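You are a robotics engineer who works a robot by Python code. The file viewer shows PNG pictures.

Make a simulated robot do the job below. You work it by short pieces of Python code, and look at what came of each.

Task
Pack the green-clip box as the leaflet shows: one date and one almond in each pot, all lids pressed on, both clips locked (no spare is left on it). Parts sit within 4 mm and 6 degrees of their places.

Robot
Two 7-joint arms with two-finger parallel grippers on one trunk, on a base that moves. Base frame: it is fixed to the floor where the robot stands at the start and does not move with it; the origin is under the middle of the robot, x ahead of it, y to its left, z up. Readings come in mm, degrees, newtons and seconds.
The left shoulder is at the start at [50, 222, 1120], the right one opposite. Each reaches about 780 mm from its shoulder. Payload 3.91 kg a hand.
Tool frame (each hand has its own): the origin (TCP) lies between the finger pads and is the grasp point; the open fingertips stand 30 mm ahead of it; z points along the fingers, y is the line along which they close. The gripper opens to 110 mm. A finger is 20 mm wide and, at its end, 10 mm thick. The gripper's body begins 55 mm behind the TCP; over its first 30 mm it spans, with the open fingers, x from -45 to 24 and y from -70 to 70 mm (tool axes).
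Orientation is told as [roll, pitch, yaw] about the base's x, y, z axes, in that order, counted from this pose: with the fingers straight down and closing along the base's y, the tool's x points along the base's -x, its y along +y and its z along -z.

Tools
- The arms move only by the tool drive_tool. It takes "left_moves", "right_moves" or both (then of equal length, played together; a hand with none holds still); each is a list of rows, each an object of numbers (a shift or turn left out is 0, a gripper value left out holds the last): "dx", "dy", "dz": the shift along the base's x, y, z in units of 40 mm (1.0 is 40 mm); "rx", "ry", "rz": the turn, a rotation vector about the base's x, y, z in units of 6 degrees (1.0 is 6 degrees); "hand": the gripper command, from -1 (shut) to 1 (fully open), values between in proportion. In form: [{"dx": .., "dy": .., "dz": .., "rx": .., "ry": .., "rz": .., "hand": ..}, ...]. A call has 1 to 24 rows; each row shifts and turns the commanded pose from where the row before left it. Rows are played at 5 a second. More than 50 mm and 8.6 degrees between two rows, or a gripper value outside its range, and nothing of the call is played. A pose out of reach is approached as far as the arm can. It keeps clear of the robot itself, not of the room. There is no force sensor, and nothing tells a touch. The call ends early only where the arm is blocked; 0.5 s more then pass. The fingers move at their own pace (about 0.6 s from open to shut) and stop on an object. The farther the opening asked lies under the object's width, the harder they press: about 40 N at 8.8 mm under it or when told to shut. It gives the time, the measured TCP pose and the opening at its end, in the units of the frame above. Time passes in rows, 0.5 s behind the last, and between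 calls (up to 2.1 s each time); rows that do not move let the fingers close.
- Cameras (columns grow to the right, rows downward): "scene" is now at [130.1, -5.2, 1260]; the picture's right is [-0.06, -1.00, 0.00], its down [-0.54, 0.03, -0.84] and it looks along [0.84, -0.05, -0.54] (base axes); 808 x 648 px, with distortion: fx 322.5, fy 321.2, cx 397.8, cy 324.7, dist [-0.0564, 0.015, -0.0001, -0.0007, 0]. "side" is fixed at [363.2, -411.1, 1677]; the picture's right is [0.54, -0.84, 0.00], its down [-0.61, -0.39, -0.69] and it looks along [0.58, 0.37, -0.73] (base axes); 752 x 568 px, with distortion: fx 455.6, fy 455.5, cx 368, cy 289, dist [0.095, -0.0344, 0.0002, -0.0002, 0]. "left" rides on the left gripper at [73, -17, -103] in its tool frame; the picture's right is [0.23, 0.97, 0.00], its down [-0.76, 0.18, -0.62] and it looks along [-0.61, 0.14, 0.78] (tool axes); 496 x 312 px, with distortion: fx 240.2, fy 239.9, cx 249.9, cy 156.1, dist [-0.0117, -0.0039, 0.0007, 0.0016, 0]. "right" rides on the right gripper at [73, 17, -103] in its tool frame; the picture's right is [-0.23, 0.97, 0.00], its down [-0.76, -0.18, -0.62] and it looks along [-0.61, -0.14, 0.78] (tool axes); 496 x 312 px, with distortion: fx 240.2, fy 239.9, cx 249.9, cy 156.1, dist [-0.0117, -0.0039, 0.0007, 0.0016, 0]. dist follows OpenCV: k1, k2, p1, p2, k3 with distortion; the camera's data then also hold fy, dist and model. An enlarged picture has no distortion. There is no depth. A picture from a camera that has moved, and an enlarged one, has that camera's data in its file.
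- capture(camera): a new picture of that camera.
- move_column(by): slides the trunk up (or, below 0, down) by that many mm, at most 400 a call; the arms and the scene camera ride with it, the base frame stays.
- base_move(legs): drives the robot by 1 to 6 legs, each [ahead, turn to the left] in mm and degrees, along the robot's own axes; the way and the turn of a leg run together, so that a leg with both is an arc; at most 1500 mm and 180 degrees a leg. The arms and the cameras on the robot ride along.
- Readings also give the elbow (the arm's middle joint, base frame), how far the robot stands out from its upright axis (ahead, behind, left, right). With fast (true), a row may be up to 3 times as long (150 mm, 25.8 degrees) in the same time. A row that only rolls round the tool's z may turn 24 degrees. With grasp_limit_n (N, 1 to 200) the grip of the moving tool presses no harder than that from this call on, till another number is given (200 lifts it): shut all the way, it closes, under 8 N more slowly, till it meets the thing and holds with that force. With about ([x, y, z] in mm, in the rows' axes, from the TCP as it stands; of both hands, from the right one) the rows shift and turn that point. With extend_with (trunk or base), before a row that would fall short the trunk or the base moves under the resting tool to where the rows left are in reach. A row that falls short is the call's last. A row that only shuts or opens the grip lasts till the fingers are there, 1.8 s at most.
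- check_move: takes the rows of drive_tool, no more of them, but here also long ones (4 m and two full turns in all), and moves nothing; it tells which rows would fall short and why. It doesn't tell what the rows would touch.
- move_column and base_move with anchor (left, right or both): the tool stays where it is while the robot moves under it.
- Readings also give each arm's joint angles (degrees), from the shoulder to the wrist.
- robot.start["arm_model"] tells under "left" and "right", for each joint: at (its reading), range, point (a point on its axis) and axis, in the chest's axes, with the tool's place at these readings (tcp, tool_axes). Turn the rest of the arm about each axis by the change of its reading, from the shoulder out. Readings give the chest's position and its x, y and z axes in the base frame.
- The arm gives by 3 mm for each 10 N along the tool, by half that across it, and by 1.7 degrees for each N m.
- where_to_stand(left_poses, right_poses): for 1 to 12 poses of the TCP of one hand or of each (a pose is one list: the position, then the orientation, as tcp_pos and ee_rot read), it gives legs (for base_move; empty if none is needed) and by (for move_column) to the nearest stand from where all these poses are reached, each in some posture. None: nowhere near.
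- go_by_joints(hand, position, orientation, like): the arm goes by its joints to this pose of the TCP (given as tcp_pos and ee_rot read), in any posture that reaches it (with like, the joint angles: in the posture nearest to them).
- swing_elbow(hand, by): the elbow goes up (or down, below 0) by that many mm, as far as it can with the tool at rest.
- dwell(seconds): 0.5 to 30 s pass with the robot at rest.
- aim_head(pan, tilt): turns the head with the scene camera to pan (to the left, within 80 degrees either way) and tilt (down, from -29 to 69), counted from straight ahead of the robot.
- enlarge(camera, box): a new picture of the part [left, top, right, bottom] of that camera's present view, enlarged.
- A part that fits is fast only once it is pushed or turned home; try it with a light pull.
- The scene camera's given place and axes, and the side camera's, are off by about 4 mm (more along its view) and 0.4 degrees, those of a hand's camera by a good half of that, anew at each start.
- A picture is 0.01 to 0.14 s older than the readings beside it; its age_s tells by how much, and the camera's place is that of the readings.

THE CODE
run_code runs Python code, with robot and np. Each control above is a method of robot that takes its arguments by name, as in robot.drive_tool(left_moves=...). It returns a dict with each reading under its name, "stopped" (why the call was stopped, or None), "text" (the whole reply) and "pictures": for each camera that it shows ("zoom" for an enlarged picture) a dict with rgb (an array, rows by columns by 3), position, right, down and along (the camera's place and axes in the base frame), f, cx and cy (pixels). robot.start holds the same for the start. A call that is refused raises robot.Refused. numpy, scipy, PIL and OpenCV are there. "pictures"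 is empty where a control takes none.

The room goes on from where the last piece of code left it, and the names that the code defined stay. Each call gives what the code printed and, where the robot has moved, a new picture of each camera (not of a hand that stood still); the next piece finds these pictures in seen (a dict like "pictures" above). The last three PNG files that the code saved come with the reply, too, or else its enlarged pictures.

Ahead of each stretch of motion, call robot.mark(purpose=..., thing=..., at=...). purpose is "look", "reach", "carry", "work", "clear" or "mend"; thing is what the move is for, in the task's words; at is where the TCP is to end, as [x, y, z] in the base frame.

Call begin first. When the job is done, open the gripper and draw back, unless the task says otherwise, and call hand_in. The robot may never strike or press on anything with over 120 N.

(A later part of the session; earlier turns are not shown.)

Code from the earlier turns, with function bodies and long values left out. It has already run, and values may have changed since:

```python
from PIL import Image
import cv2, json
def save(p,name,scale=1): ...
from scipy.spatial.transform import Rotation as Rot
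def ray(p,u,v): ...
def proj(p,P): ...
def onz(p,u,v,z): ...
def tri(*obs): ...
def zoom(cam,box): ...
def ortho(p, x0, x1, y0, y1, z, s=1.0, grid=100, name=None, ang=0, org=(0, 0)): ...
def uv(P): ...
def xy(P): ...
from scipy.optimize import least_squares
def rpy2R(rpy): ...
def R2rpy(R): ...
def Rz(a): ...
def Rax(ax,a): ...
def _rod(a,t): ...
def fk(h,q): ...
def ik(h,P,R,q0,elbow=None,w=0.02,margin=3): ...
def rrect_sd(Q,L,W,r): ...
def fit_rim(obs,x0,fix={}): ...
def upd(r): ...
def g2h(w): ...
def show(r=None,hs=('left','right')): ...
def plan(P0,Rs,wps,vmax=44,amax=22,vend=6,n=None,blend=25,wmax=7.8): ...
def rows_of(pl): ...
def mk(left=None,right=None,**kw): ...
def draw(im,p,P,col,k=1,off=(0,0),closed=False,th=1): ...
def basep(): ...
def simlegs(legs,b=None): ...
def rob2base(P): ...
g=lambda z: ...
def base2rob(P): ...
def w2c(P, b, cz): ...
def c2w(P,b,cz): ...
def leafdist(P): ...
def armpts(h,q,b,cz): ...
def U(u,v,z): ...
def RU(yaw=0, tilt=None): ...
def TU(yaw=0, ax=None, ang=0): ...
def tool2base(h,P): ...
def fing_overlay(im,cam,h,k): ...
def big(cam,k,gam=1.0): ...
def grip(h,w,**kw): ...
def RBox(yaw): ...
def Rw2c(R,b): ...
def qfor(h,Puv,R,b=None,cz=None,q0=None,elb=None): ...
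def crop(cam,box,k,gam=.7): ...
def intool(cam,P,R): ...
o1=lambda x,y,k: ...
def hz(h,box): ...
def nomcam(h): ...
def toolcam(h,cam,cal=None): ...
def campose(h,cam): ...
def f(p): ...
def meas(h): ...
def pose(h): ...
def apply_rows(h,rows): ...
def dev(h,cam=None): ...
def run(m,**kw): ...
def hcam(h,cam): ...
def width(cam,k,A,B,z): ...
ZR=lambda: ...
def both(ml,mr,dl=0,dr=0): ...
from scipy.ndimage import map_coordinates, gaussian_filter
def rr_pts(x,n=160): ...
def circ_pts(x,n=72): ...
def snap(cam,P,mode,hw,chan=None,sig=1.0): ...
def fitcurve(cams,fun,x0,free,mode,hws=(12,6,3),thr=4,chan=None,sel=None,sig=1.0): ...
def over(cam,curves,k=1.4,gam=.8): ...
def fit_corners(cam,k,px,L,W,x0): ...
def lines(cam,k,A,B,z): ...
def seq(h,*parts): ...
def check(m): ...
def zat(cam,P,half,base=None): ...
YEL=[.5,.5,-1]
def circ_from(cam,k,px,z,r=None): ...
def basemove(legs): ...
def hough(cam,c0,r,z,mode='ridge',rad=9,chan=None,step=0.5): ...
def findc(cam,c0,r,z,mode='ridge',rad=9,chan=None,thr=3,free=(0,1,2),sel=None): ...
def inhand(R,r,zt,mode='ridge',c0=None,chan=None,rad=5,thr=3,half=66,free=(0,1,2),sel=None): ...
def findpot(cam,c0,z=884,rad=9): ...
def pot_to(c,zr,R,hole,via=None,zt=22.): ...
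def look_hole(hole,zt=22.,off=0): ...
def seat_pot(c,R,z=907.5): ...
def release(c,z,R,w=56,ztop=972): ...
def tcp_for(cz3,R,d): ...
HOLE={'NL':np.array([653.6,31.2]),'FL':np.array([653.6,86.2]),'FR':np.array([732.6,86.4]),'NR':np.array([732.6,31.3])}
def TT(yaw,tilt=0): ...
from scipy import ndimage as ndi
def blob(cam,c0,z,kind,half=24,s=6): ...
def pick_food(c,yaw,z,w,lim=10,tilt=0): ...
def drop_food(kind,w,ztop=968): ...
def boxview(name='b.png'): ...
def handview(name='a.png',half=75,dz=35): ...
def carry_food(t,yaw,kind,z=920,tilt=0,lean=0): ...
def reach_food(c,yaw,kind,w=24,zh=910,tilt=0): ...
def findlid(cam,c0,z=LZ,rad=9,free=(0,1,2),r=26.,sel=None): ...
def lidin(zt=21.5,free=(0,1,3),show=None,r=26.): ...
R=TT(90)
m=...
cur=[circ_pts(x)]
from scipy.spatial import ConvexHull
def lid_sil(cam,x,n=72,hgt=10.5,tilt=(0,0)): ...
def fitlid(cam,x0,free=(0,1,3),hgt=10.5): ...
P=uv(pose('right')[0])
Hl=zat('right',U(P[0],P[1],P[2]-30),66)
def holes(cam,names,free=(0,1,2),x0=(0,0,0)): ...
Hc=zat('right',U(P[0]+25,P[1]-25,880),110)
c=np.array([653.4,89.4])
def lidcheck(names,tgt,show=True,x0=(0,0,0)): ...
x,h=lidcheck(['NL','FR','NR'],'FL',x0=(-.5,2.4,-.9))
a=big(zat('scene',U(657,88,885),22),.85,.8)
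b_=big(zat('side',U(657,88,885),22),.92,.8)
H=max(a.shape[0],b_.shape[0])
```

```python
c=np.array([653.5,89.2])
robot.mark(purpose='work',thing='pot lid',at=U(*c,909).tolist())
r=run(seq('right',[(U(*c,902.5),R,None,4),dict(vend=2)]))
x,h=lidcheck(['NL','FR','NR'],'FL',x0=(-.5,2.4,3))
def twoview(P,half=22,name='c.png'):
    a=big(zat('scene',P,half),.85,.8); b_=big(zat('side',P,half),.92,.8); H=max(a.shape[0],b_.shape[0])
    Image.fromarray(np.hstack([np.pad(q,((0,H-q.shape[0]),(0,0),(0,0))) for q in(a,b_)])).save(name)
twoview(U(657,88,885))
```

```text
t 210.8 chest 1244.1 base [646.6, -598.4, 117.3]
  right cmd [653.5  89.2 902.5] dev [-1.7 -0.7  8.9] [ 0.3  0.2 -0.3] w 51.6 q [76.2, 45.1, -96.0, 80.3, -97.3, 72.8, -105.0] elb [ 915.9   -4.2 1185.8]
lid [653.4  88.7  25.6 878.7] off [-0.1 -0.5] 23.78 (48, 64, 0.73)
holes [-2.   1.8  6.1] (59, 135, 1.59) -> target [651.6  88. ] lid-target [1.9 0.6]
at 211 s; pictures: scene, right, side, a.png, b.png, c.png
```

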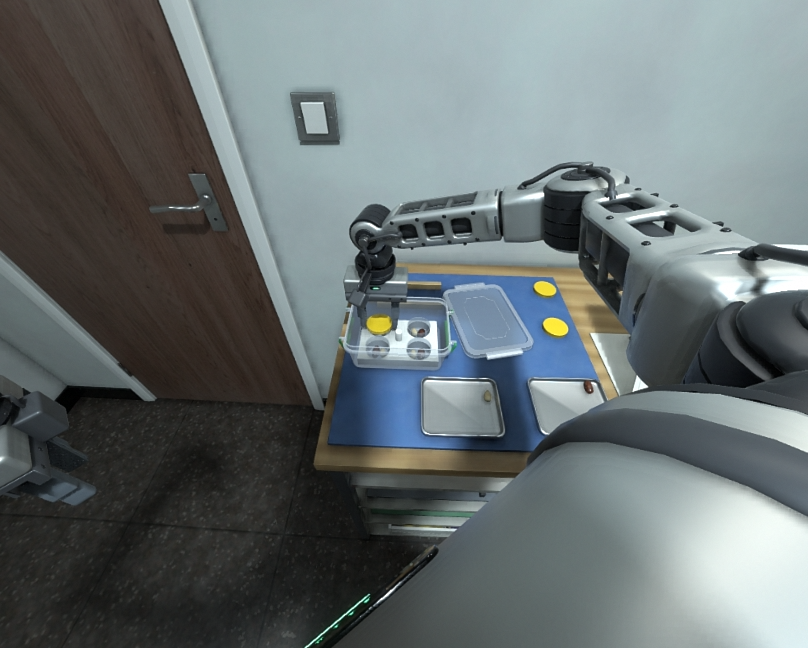

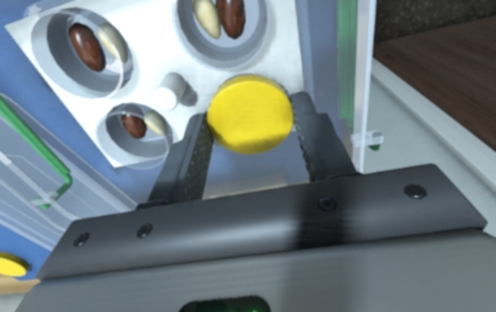

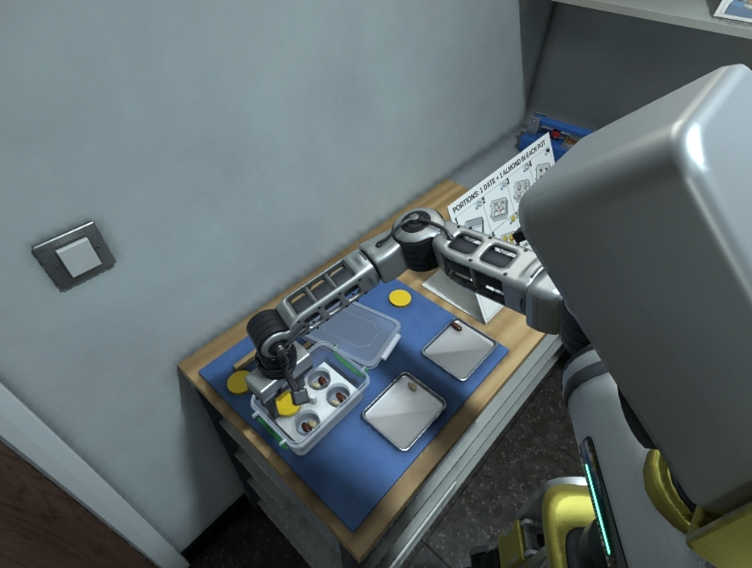

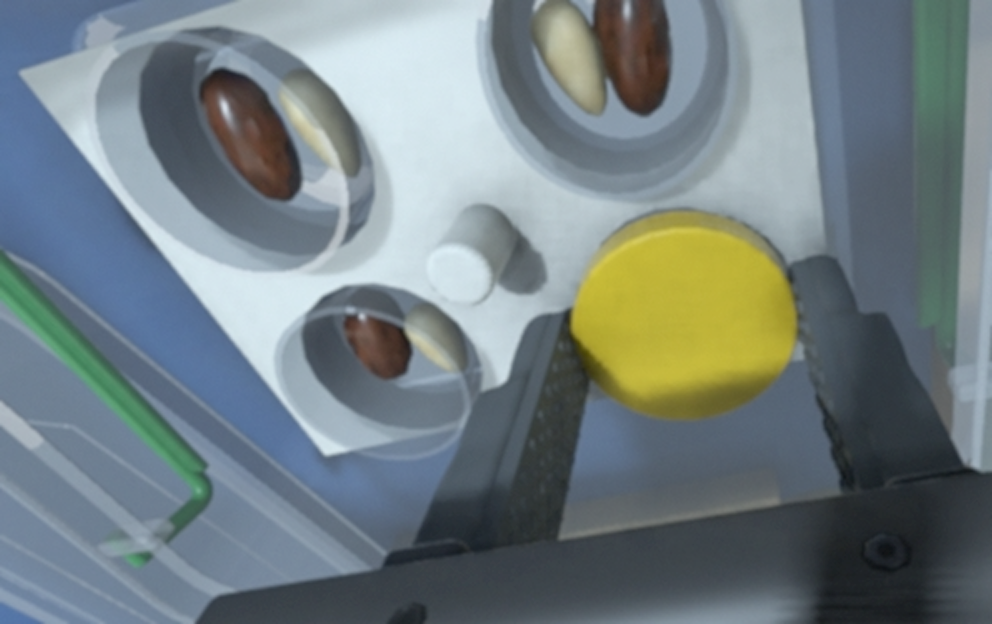

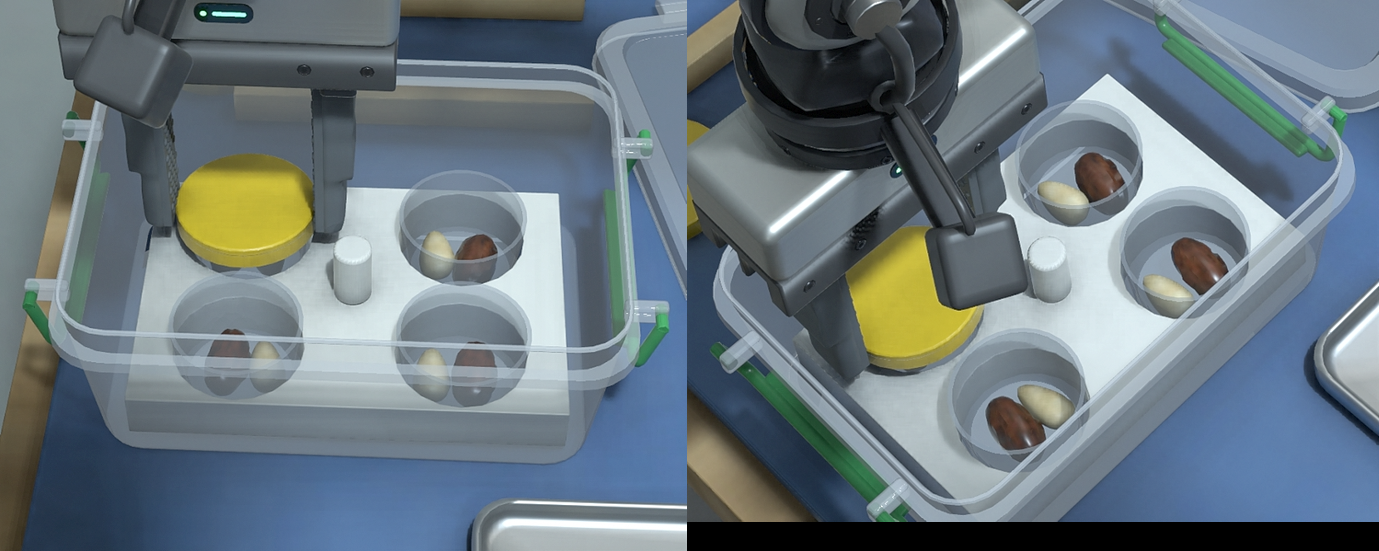

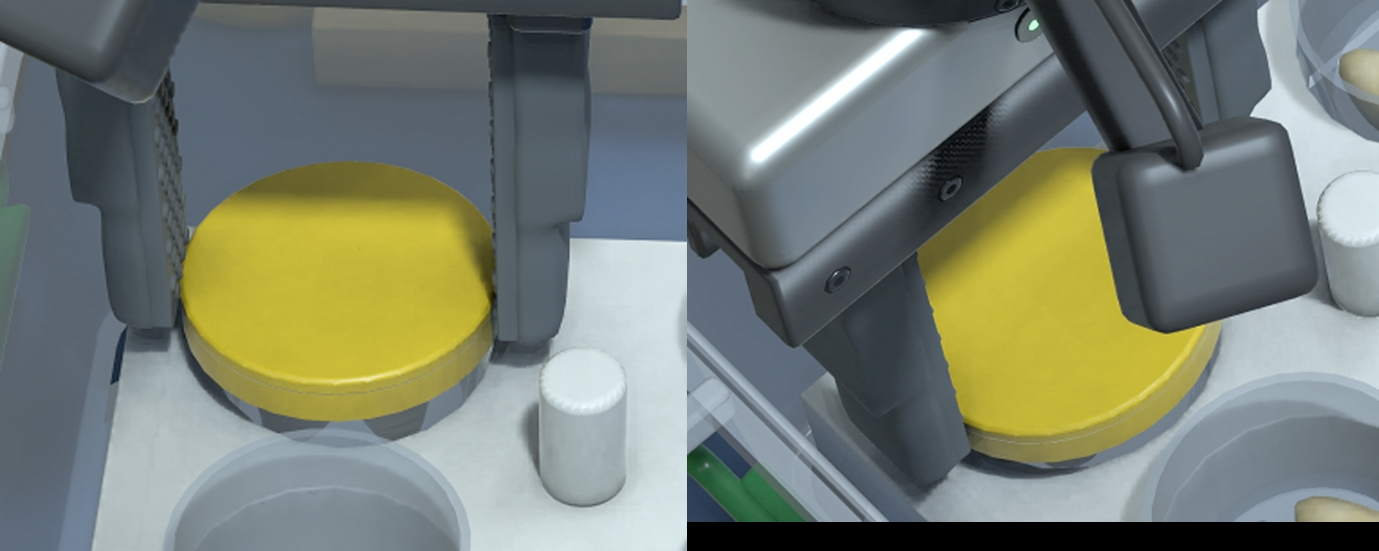

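```python
def tcirc(x,n=72,dz=0,dr=0):
    u,v,r,z,a,b=x; t=np.linspace(0,2*np.pi,n,endpoint=False); Q=np.c_[(r+dr)*np.cos(t),(r+dr)*np.sin(t),np.full(n,-dz)]@Rot.from_rotvec(np.radians([a,b,0])).as_matrix().T
    return xy(Q+[u,v,z])
Sc=zat('scene',U(657,88,885),22); Sd=zat('side',U(657,88,885),22)
def yel_mask(cam):
    im=np.asarray(cam['rgb'],float); return (im[...,0]+im[...,1])/2-im[...,2]
def hull_pts(cam,x,hgt):
    A=proj(cam,tcirc(x,90,0.6,0)); B=proj(cam,tcirc(x,90,hgt,0)); C=proj(cam,tcirc(x,90,0,-.6)); Q=np.vstack([A,B,C]); return Q[ConvexHull(Q).vertices]
def silfit(cams,x0,free,hgt=10.,thr=45,show=None):
    cts=[]
    for c in cams:
        Y=gaussian_filter(yel_mask(c),.8); ctr=proj(c,U(x0[0],x0[1],x0[3]))[0]
        m=Y>thr; lab,n=ndi.label(m); l=lab[int(ctr[1]),int(ctr[0])]
        if l==0: l=np.bincount(lab[lab>0]).argmax()
        ct,_=cv2.findContours((lab==l).astype(np.uint8),cv2.RETR_EXTERNAL,cv2.CHAIN_APPROX_NONE); q=max(ct,key=len)[:,0,:].astype(float); cts.append(q[::max(1,len(q)//150)])
    def sd(Hh,q):
        A=Hh; B=np.roll(Hh,-1,0); t=B-A; t/=np.linalg.norm(t,axis=1)[:,None]+1e-9; n=np.c_[t[:,1],-t[:,0]]
        return ((q[:,None,:]-A[None])*n[None]).sum(2).max(1)+.5
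    x=np.array(x0,float)
    def f(p):
        y=x.copy(); y[list(free)]=p
        return np.concatenate([sd(hull_pts(c,y,hgt),q)*np.linalg.norm(U(y[0],y[1],y[3])-c['position'])/c['f'] for c,q in zip(cams,cts)])
    for fs in(1.,.3,.15):
        s=least_squares(f,x[list(free)],loss='cauchy',f_scale=fs,diff_step=None); x[list(free)]=s.x
    if show: 
        ims=[over(c,[tcirc(x,72,0,-.3),tcirc(x,72,hgt)],700/c['rgb'].shape[1]) for c in cams]; H=max(a.shape[0] for a in ims)
        Image.fromarray(np.hstack([np.pad(q,((0,H-q.shape[0]),(0,0),(0,0))) for q in ims])).save(show)
    return x,(int((np.abs(s.fun)<.3).sum()),len(s.fun))
for hg in(9.5,10.,10.5):
    print(hg,silfit([Sc,Sd],[657,90,26,885,0,0],(0,1,3,4,5),hg,show='a.png'))
P=uv(pose('right')[0]); Hl=zat('right',U(P[0],P[1],P[2]-30),66)
for hg in(9.5,10.,10.5): print(silfit([Hl],[P[0],P[1]-1,26,P[2]-22.5,0,0],(0,1,3,4),hg,thr=30,show='b.png'))
Hc=zat('right',U(P[0]+25,P[1]-25,873),115)
print(holes(Hc,['NL','FR','NR'],(0,1,2),(0,2,-8)))
```

```text
9.5 (array([658.4,  75.8,  26. , 902.2,  -5.5,  -0.9]), (110, 320))
10.0 (array([658.5,  76. ,  26. , 902.3,  -6.1,  -0.9]), (105, 320))
10.5 (array([658.5,  76.1,  26. , 902.5,  -6.8,  -1. ]), (104, 320))
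(array([653.5,  89.4,  26. , 878.9,  -3.6,   0. ]), (132, 182))
(array([653.5,  89.5,  26. , 878.9,  -4.3,   0. ]), (132, 182))
(array([653.5,  89.7,  26. , 878.9,  -4.8,   0. ]), (136, 182))
(array([  1.5,   1.6, -10.3]), (166, 184, 0.55))
at 211 s; pictures: a.png, b.png
```

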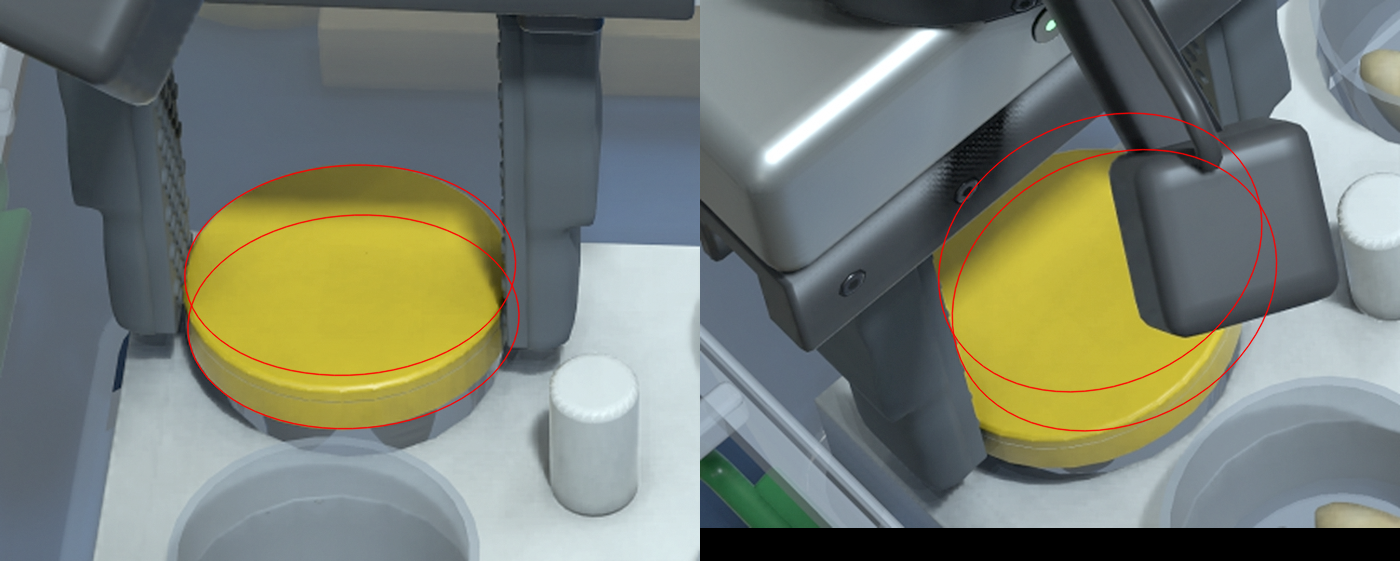

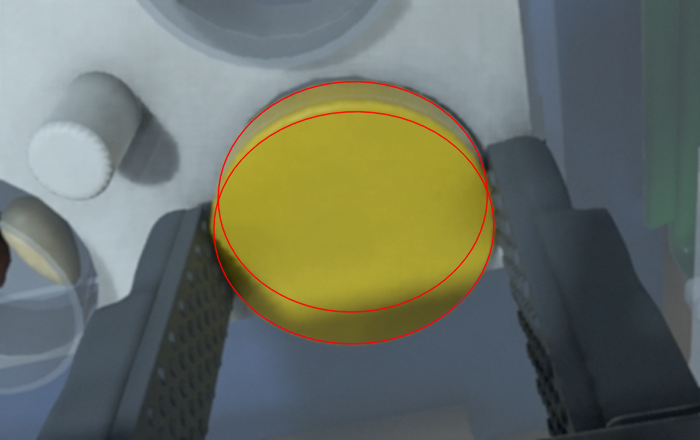

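```python
c=np.array([655.6,89.0])
r=run(seq('right',[(U(*c,897.5),R,None,3),dict(vend=2)]))
def lidstate(names,x0=(0,2,-8),show='b.png'):
    P=uv(pose('right')[0]); Hl=zat('right',U(P[0],P[1],P[2]-30),66)
    x,e=silfit([Hl],[P[0],P[1]-1,26,P[2]-22.5,0,0],(0,1,3,4),9.5,thr=30,show=show); print('lid',x.round(2),e,'below TCP',round(P[2]-x[3],1))
    if names:
        Hc=hcam('right',robot.capture(camera='right')['pictures']['right']); mid=np.mean([HOLE[n] for n in names]+[P[:2]],0)
        Hc=zat('right',U(*mid,873+x0[2]),115)
        best=max([holes(Hc,names,(0,1,2),np.array(x0)+[0,0,d]) for d in(-4,-2,0,2,4)],key=lambda a:a[1][0]); h,e=best
        print('holes',h.round(2),e,'lid in insert frame',(x[[0,1,3]]-h).round(2))
        return x,h
    return x,None
x,h=lidstate(['NL','FR','NR'],(1.5,1.6,-13))
twoview(U(657,88,885))
```

```text
t 211.5 chest 1244.1 base [646.5, -598.4, 117.3]
  right cmd [655.6  89.  897.5] dev [-3.7 -1.3 14.4] [ 0.4  0.6 -0.3] w 51.6 q [76.0, 45.4, -95.9, 80.5, -97.5, 72.2, -105.1] elb [ 911.8   -4.7 1188.9]
lid [655.5  89.   26.  874.1  -1.8   0. ] (135, 182) below TCP 23.4
holes [  3.5   1.5 -14. ] (150, 184, 0.54) lid in insert frame [652.1  87.5 888. ]
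at 212 s; pictures: scene, side, b.png, c.png
```

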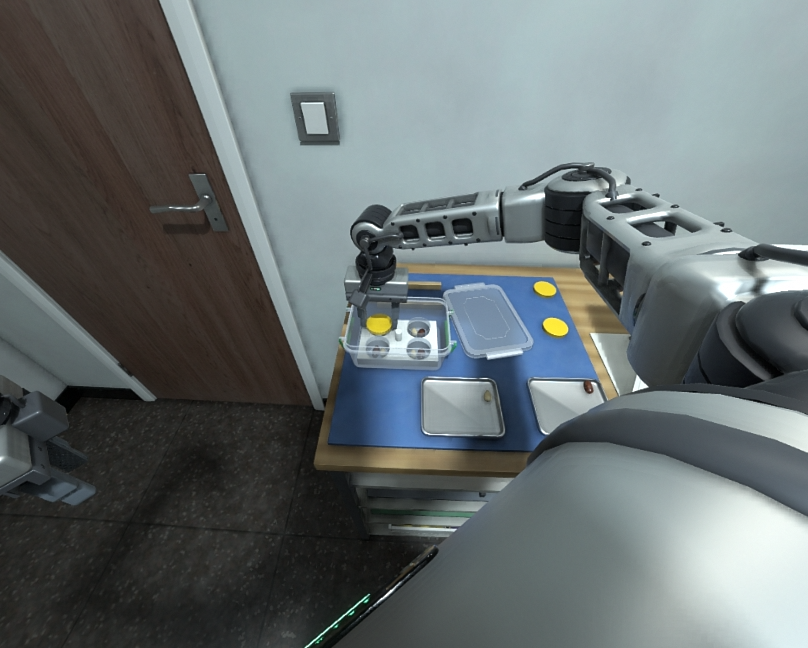

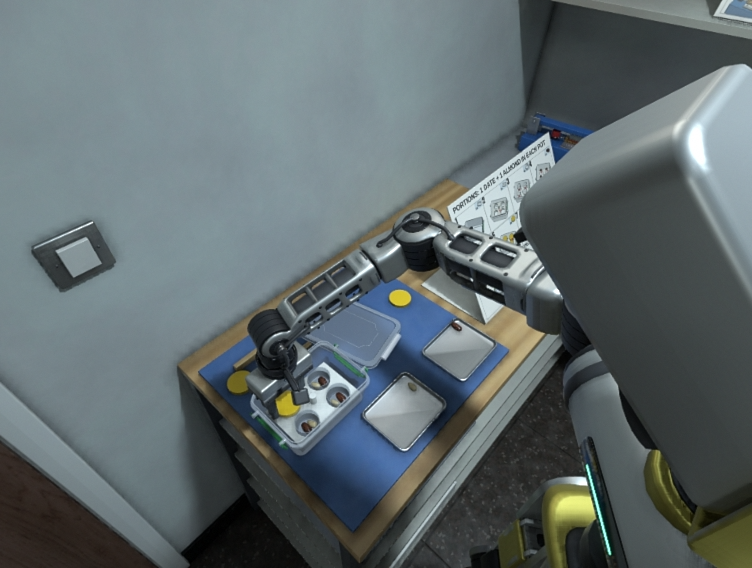

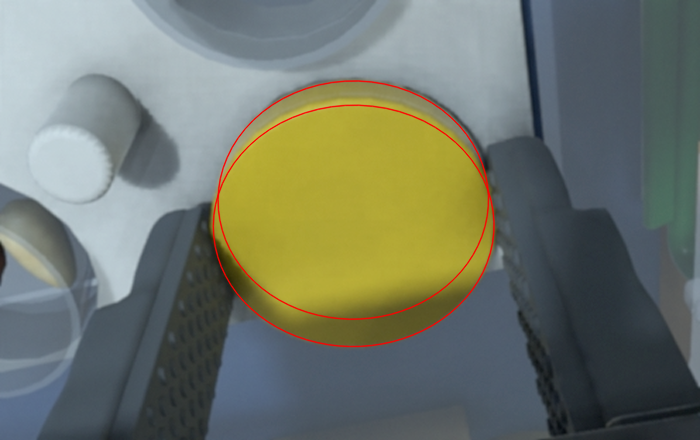

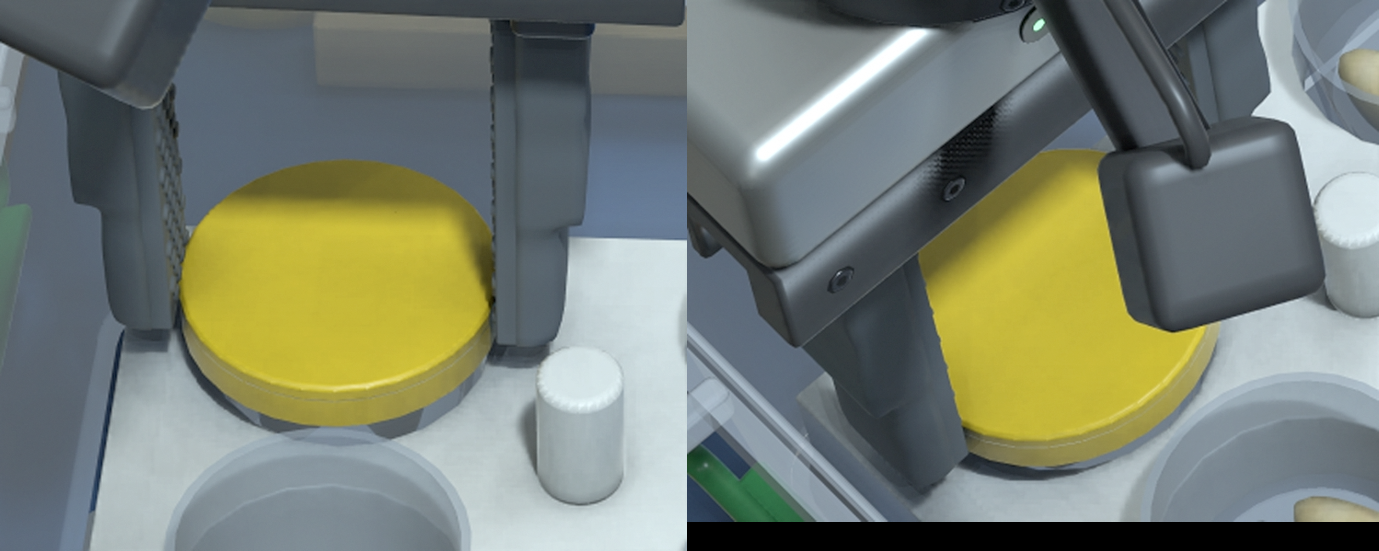

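```python
c=np.array([653.3,89.0])
r=run(seq('right',[(U(*c,911),R,None,7),(U(*c,918.5),R,None,4)]))
x,h=lidstate(['NL','FR','NR'],(-.4,1.9,-.7))
twoview(U(657,88,885))
```

```text
t 212.8 chest 1242.9 base [646.6, -598.4, 117.3]
  right cmd [653.3  89.  918.5] dev [-0.3  0.2  1.3] [-0.1  0.1 -0.3] w 51.6 q [76.9, 45.8, -95.6, 81.4, -96.9, 73.9, -105.0] elb [ 917.8   -2.9 1191.4]
lid [653.2  88.9  26.  895.2  -1.3   0. ] (142, 184) below TCP 23.2
holes [-1.   1.3 -1.2] (161, 182, 0.45) lid in insert frame [654.2  87.5 896.5]
at 213 s; pictures: scene, right, side, b.png, c.png
```

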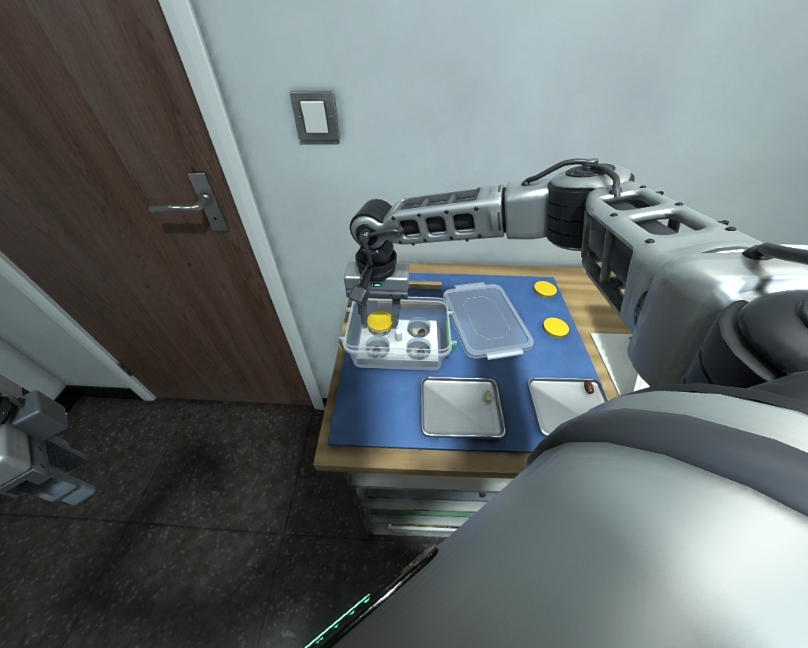

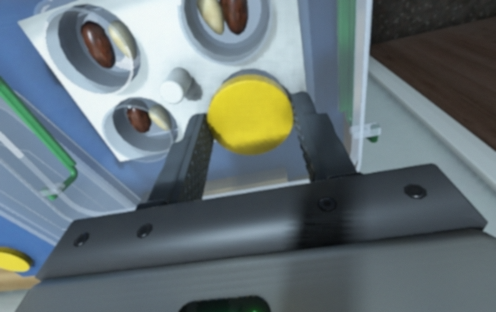

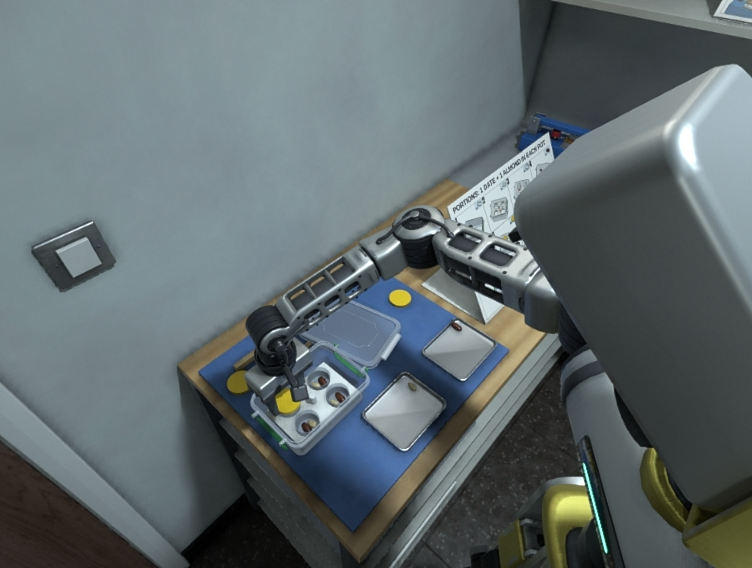

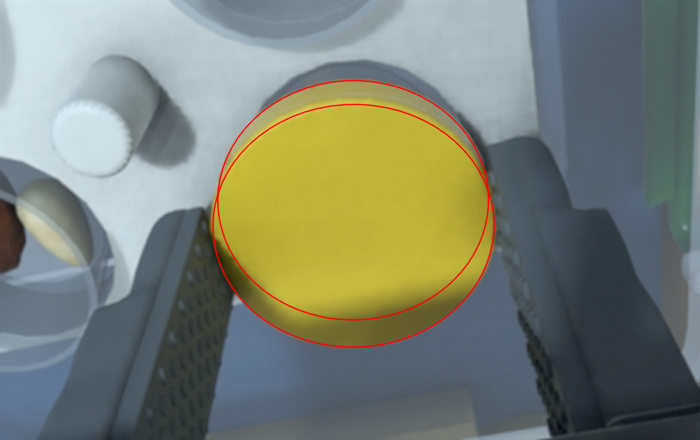

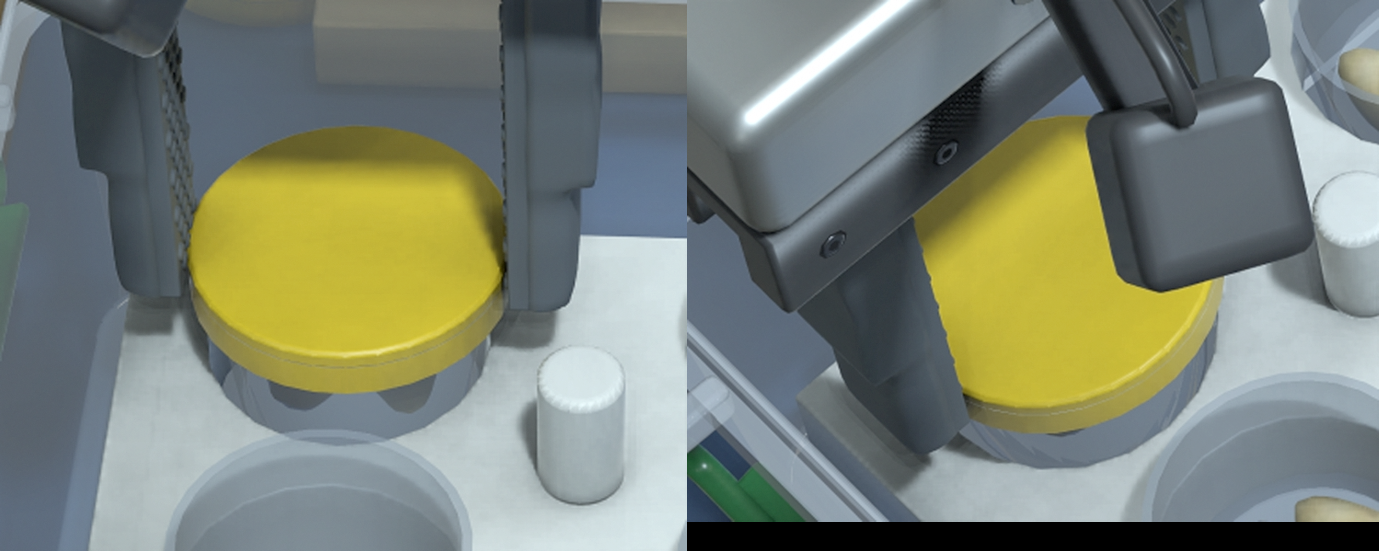

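```python
c=np.array([652.8,88.2])
robot.mark(purpose='work',thing='pot lid',at=U(*c,910).tolist())
r=run(seq('right',[(U(*c,909.8),R,None,5),dict(vend=2)]))
R2=TT(90,8); L2=np.array([631,208.7,857.]); T2=tcp_for(L2,R2,27)
robot.mark(purpose='clear',thing='pot lid',at=U(*c,975).tolist())
r=run(seq('right',('hand',58),[(U(*c,968),R,58,34),dict(vend=24)]))
robot.mark(purpose='reach',thing='pot lid',at=U(*T2).tolist())
m=seq('right',[(U(c[0]-4,c[1]+25,984),R,66),(U(T2[0],T2[1]-8,975),R2,66),(U(T2[0],T2[1],912),R2,66,30)])
check(m); r=run(m)
Hc=zat('right',U(*L2),90); x,e=findlid(Hc,L2[:2],862,9); print(x,e)
x,e=silfit([Hc],[*x[:2],26,862,0,0],(0,1,3),9.5,thr=30,show='a.png'); print(x,e)
boxview()
```

```text
t 213.6 chest 1243.7 base [646.6, -598.4, 117.3]
  right cmd [652.8  88.2 909.8] dev [ 1.  -1.1  2.1] [ 0.3  0.2 -0.4] w 51.6 q [76.1, 45.6, -95.8, 81.1, -97.6, 72.9, -104.6] elb [ 912.9   -1.8 1187.9]
t 215.1 chest 1243.4 base [646.6, -598.4, 117.3]
  right cmd [652.8  88.2 968. ] dev [ 1.7 -1.3  2. ] [0.3 0.3 0.2] w 58.0 q [82.8, 48.2, -95.0, 86.1, -94.2, 79.1, -103.8] elb [ 926.6    0.8 1213.1]
7 rows: every row is in reach
t 216.8 chest 1243.4 base [646.6, -598.4, 117.3]
  right cmd [631.  204.9 912. ] dev [-0.6 -0.9  0.9] [-0.1  0.1  0.2] w 65.7 q [76.6, 30.4, -94.1, 44.0, -96.8, 69.3, -126.2] elb [ 835.2  -11.4 1177.9]
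[627.1 209.5  25.7 862. ] (np.float64(12.0), (72, 72, 0.15))
[627.6 212.2  26.  859.4   0.    0. ] (105, 175)
at 217 s; pictures: scene, right, side, a.png, b.png
```

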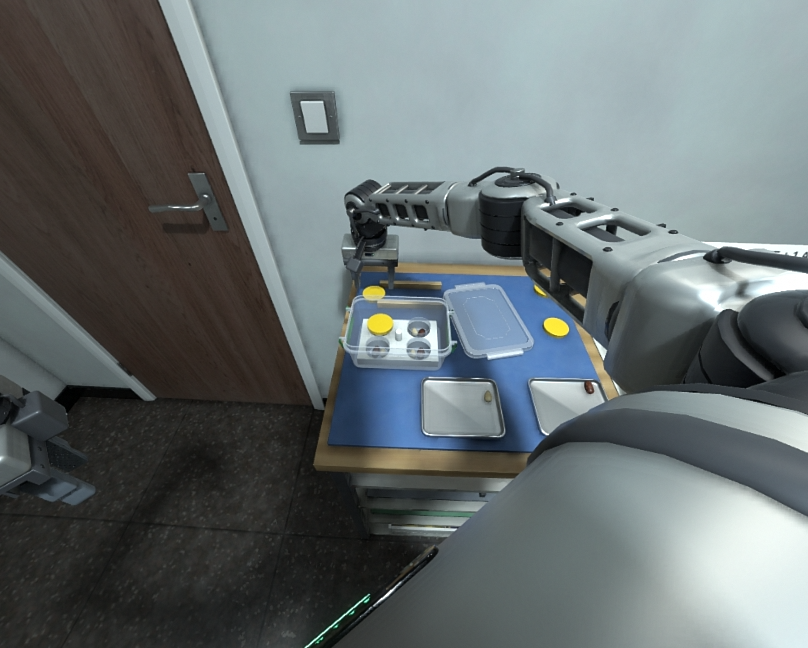

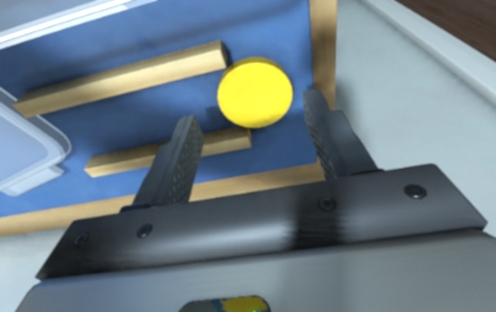

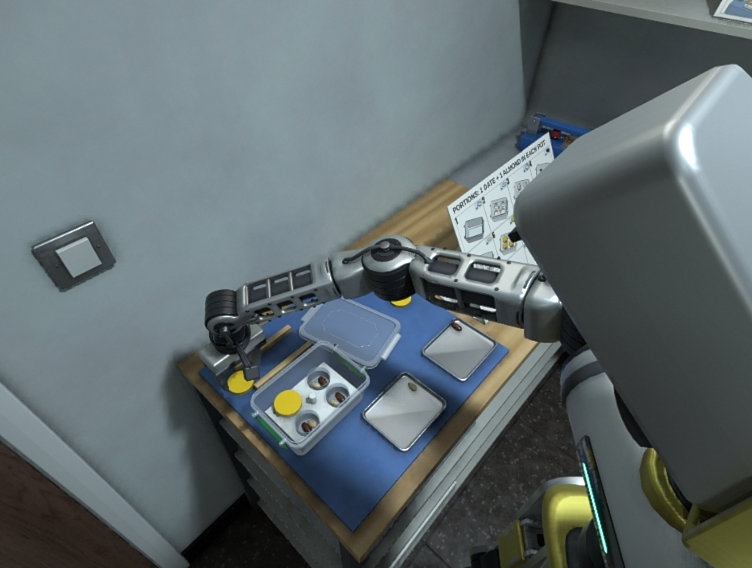

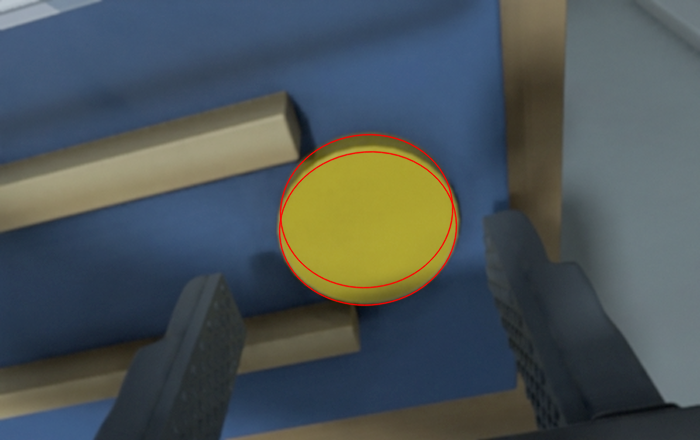

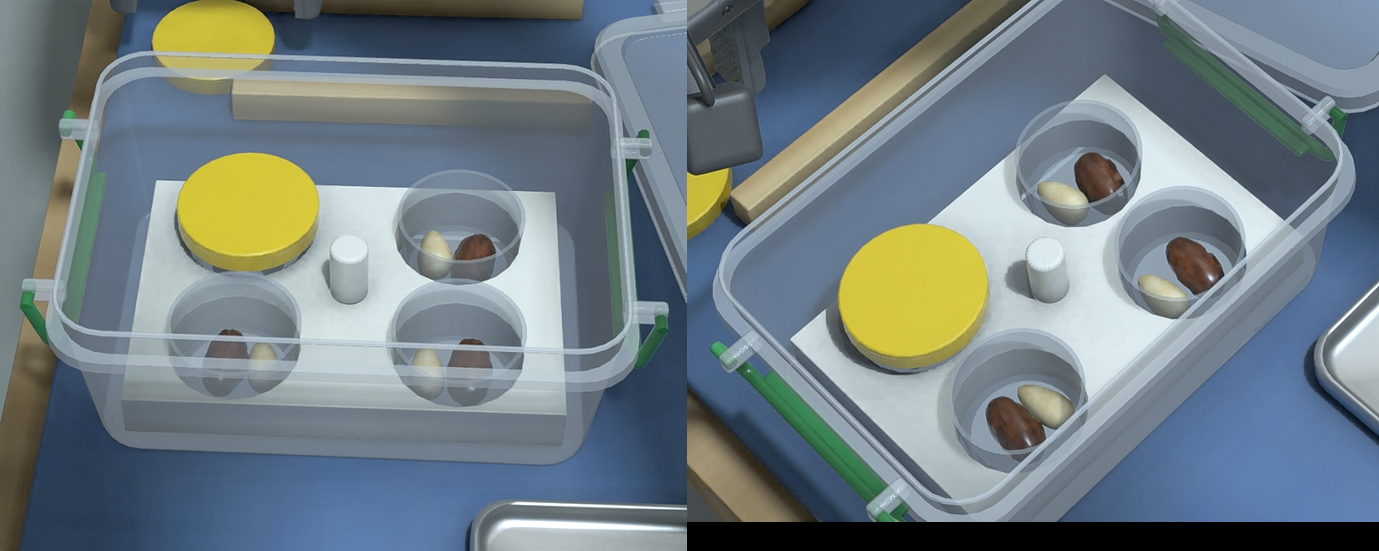

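```python
L2=np.array([627.3,210.1,857.]); T2=tcp_for(L2,R2,27)
robot.mark(purpose='reach',thing='pot lid',at=U(*T2).tolist())
m=seq('right',[(U(T2[0],T2[1],T2[2]+14),R2,66,20),(U(*T2),R2,66,14)],('hand',0)); check(m)
r=run(m)
def lidin2(show='a.png'):
    P,R=pose('right'); c=uv(P+R[:,2]*27); Hl=zat('right',U(*c),66)
    x,e=fitlid(Hl,[c[0],c[1]-1,25.6,c[2]+4.5],(0,1,3),hgt=9.5); off=x[[0,1,3]]-uv(P)
    y,e2=silfit([Hl],[x[0],x[1],26,x[3],0,0],(0,1,3,4),9.5,thr=25,show=show)
    print('lid',x.round(2),'off',off.round(2),e,'| sil',y.round(2),e2); return off
off=lidin2()
```

```text
4 rows: every row is in reach
t 218.6 chest 1243.4 base [646.6, -598.4, 117.3]
  right cmd [627.3 206.3 883.7] dev [ 0.4 -0.7  1.6] [-0.1  0.1  0.1] w 51.0 q [73.6, 26.6, -93.8, 36.9, -96.4, 66.3, -129.1] elb [ 818.2  -16.3 1165.2]
lid [626.8 211.4  25.6 859.3] off [ -0.5   5.1 -24.4] (63, 64, 0.24) | sil [627.2 212.9  26.  857.7   0.6   0. ] (150, 177)
at 219 s; pictures: scene, right, side, a.png
```

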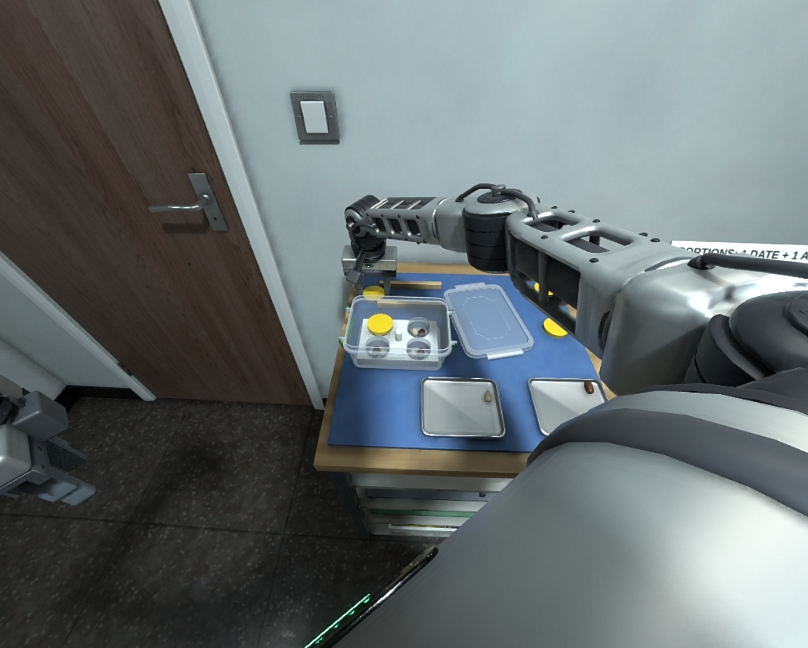

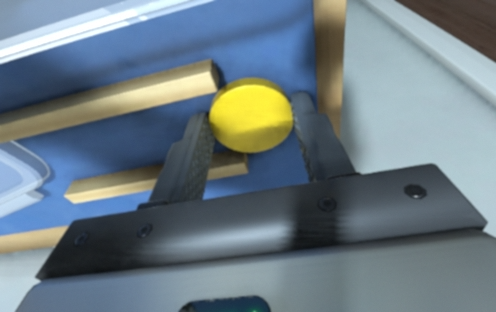

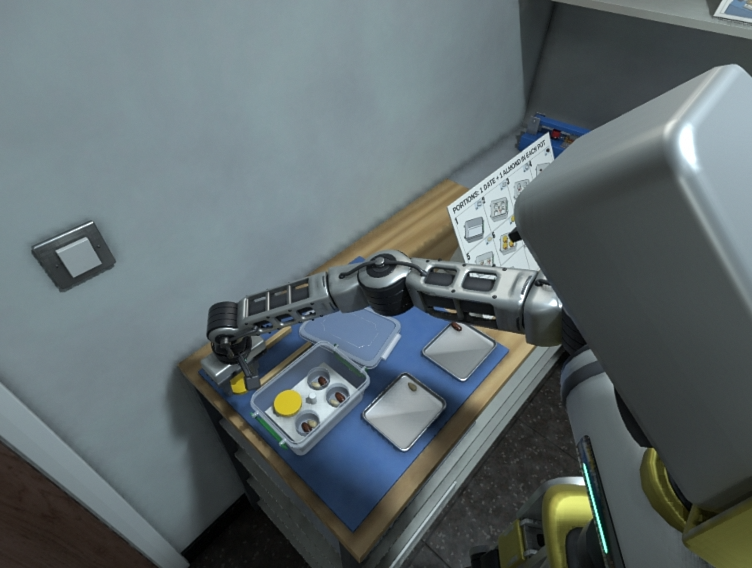

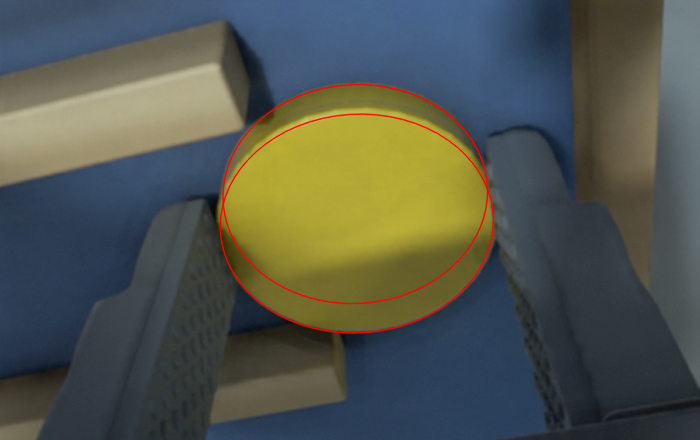

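```python
c=np.array([652.9,32.3])-off[:2]
robot.mark(purpose='carry',thing='pot lid',at=U(*c,912).tolist())
m=seq('right',[(U(T2[0],T2[1],935),R2,None,30),(U(T2[0]+2,T2[1]-10,988),R2,None),(U(c[0]-2,c[1]+22,988),R2,None),(U(*c,970),R2,None),(U(*c,929),R2,None,26)])
check(m); r=run(m)
off=lidin2('b.png')
P=uv(pose('right')[0]); Hc=zat('right',U(P[0]+35,P[1]+15,875),115)
h,e=holes(Hc,['FR','NR'],(0,1,2),(-1,1.5,-1)); print(h,e)
cur=[circ_pts([HOLE[n][0]+h[0],HOLE[n][1]+h[1],23.1,873.5+h[2]]) for n in HOLE]
Image.fromarray(over(Hc,cur,2)).save('a.png'); twoview(U(657,34,885),26)
```

```text
10 rows: every row is in reach
t 221.0 chest 1243.4 base [646.6, -598.4, 117.3]
  right cmd [653.4  27.2 929. ] dev [-1.2  1.1 -0.2] [-0.1  0.1  0.1] w 51.3 q [79.2, 48.6, -100.0, 102.0, -109.4, 74.5, -84.3] elb [ 927.9   -2.4 1201.8]
lid [653.1  33.2  25.6 904.2] off [ -0.3   6.  -24.8] (35, 39, 0.32) | sil [653.4  34.5  26.  903.    0.1   0. ] (58, 164)
[ 0.7 -0.1 -0.1] (91, 96, 0.24)
at 221 s; pictures: scene, right, side, b.png, a.png, c.png
```

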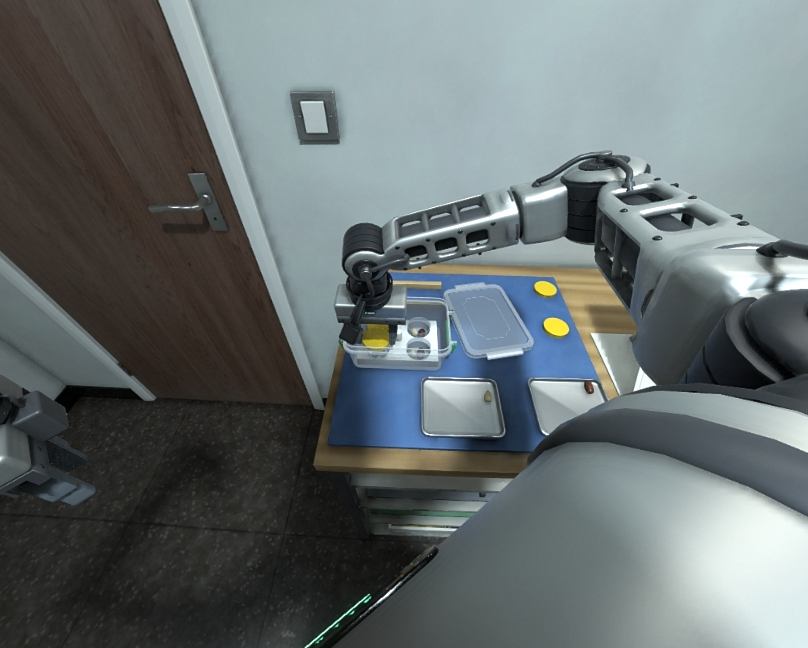

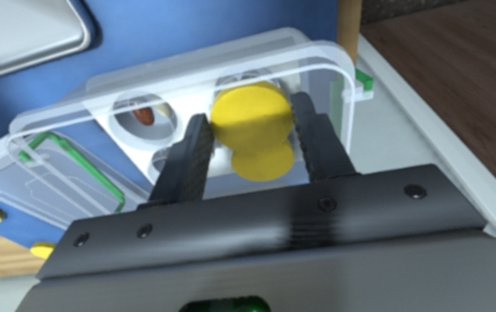

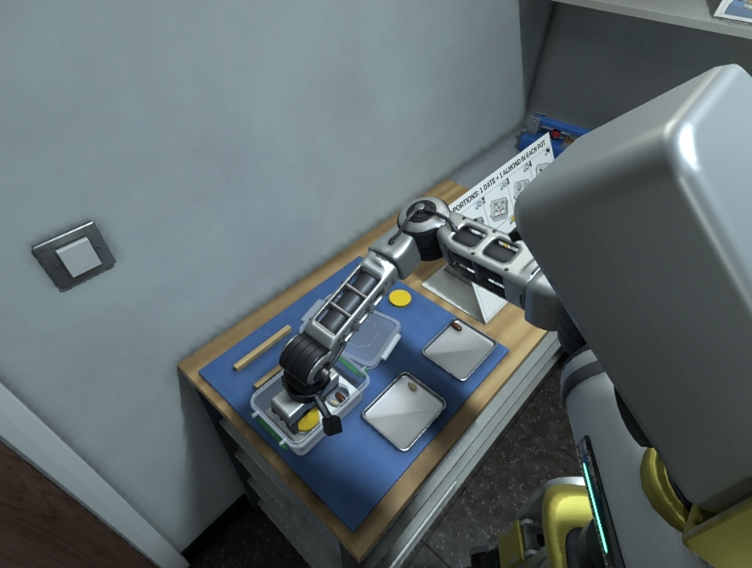

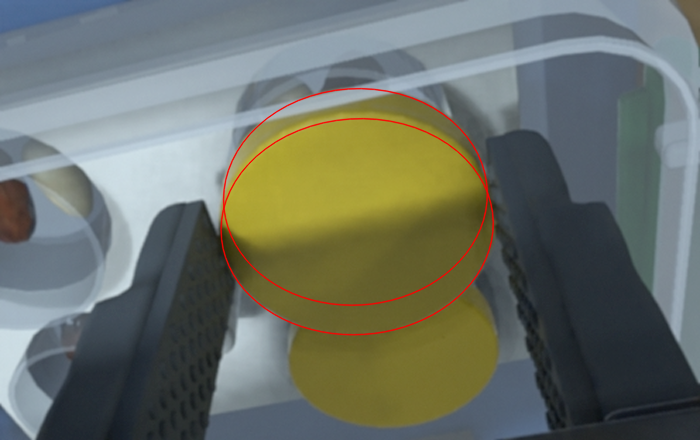

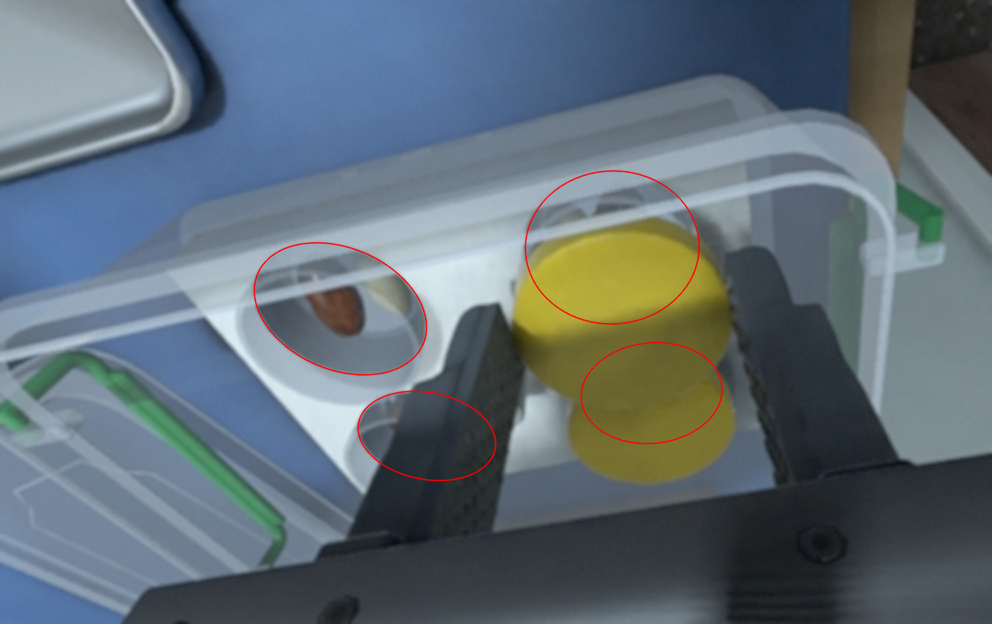

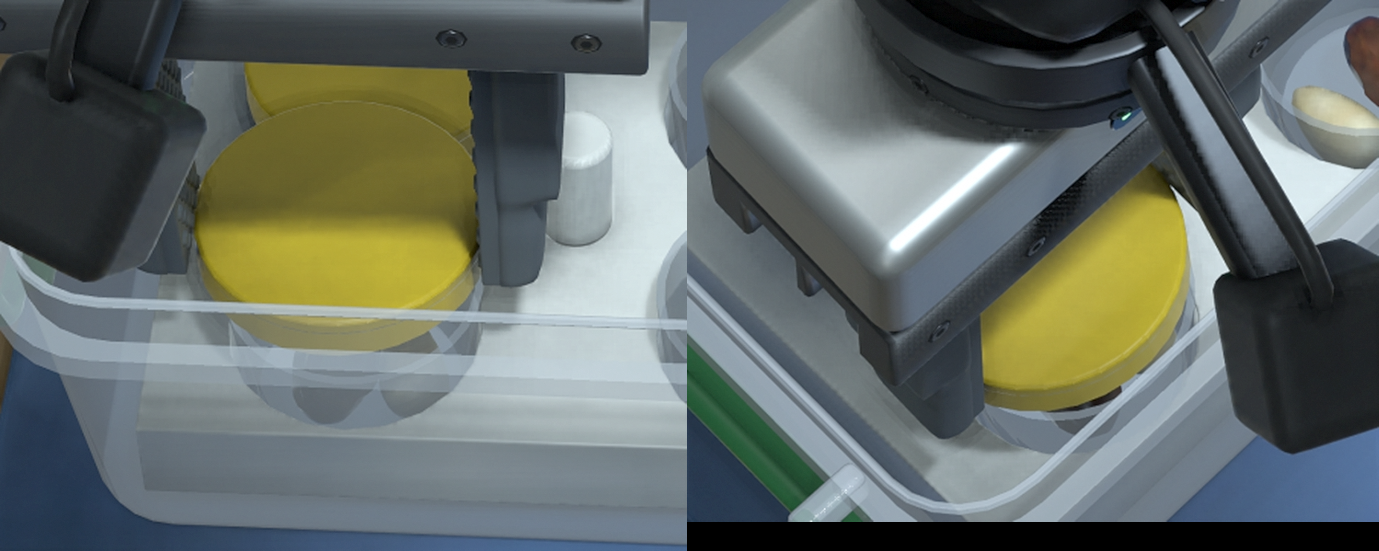

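```python
P=uv(pose('right')[0]); Hz=zat('right',U(P[0]+15,P[1]+5,880),80)
print(holes(Hz,['NL','NR'],(0,1,2),(.7,0,0)),holes(Hz,['NL'],(0,1),(.7,0,0)),holes(Hz,['NR'],(0,1),(.7,0,0)))
xf,e=findc(Hz,(654.5,87),25.7,888,'in',4,YEL,10,(0,1),sel=lambda c,Q:uv(Q)[:,1]>88); print('FL lid',xf,e)
xp,e=findpot(Hz,np.array(HOLE['NR'])+[.7,0],885,3); print('NR pot',xp,e)
# top face of the held lid by brightness/yellow edges
lidc=P+off
xt,e=fitcurve([Hz],circ_pts,[lidc[0],lidc[1],25.6,lidc[2]],[0,1,3],'abs',hws=(4,3),thr=2,chan=YEL); print('top',xt,xt[[0,1,3]]-P,e)
Image.fromarray(over(Hz,[circ_pts(xf),circ_pts(xt),circ_pts([654.3,31.1,23.1,873.4]),circ_pts([654.3,31.1,23.5,885])],2)).save('a.png')
Image.fromarray(big(Hz,2,.8)).save('b.png')
```

```text
(array([ 1.1,  0.2, -0.5]), (79, 92, 0.3)) (array([2.1, 1.1, 0. ]), (11, 21, 0.95)) (array([ 0.7, -0.1,  0. ]), (68, 70, 0.24))
FL lid [655.5  87.5  25.7 888. ] (np.float64(9.1), (35, 35, 0.24))
NR pot [730.5  28.5  22.7 891.7] (np.float64(2.5), (42, 70, 0.49))
top [652.9  32.   25.6 905.1] [ -0.5   4.8 -23.9] (47, 72, 0.47)
at 221 s; pictures: a.png, b.png
```

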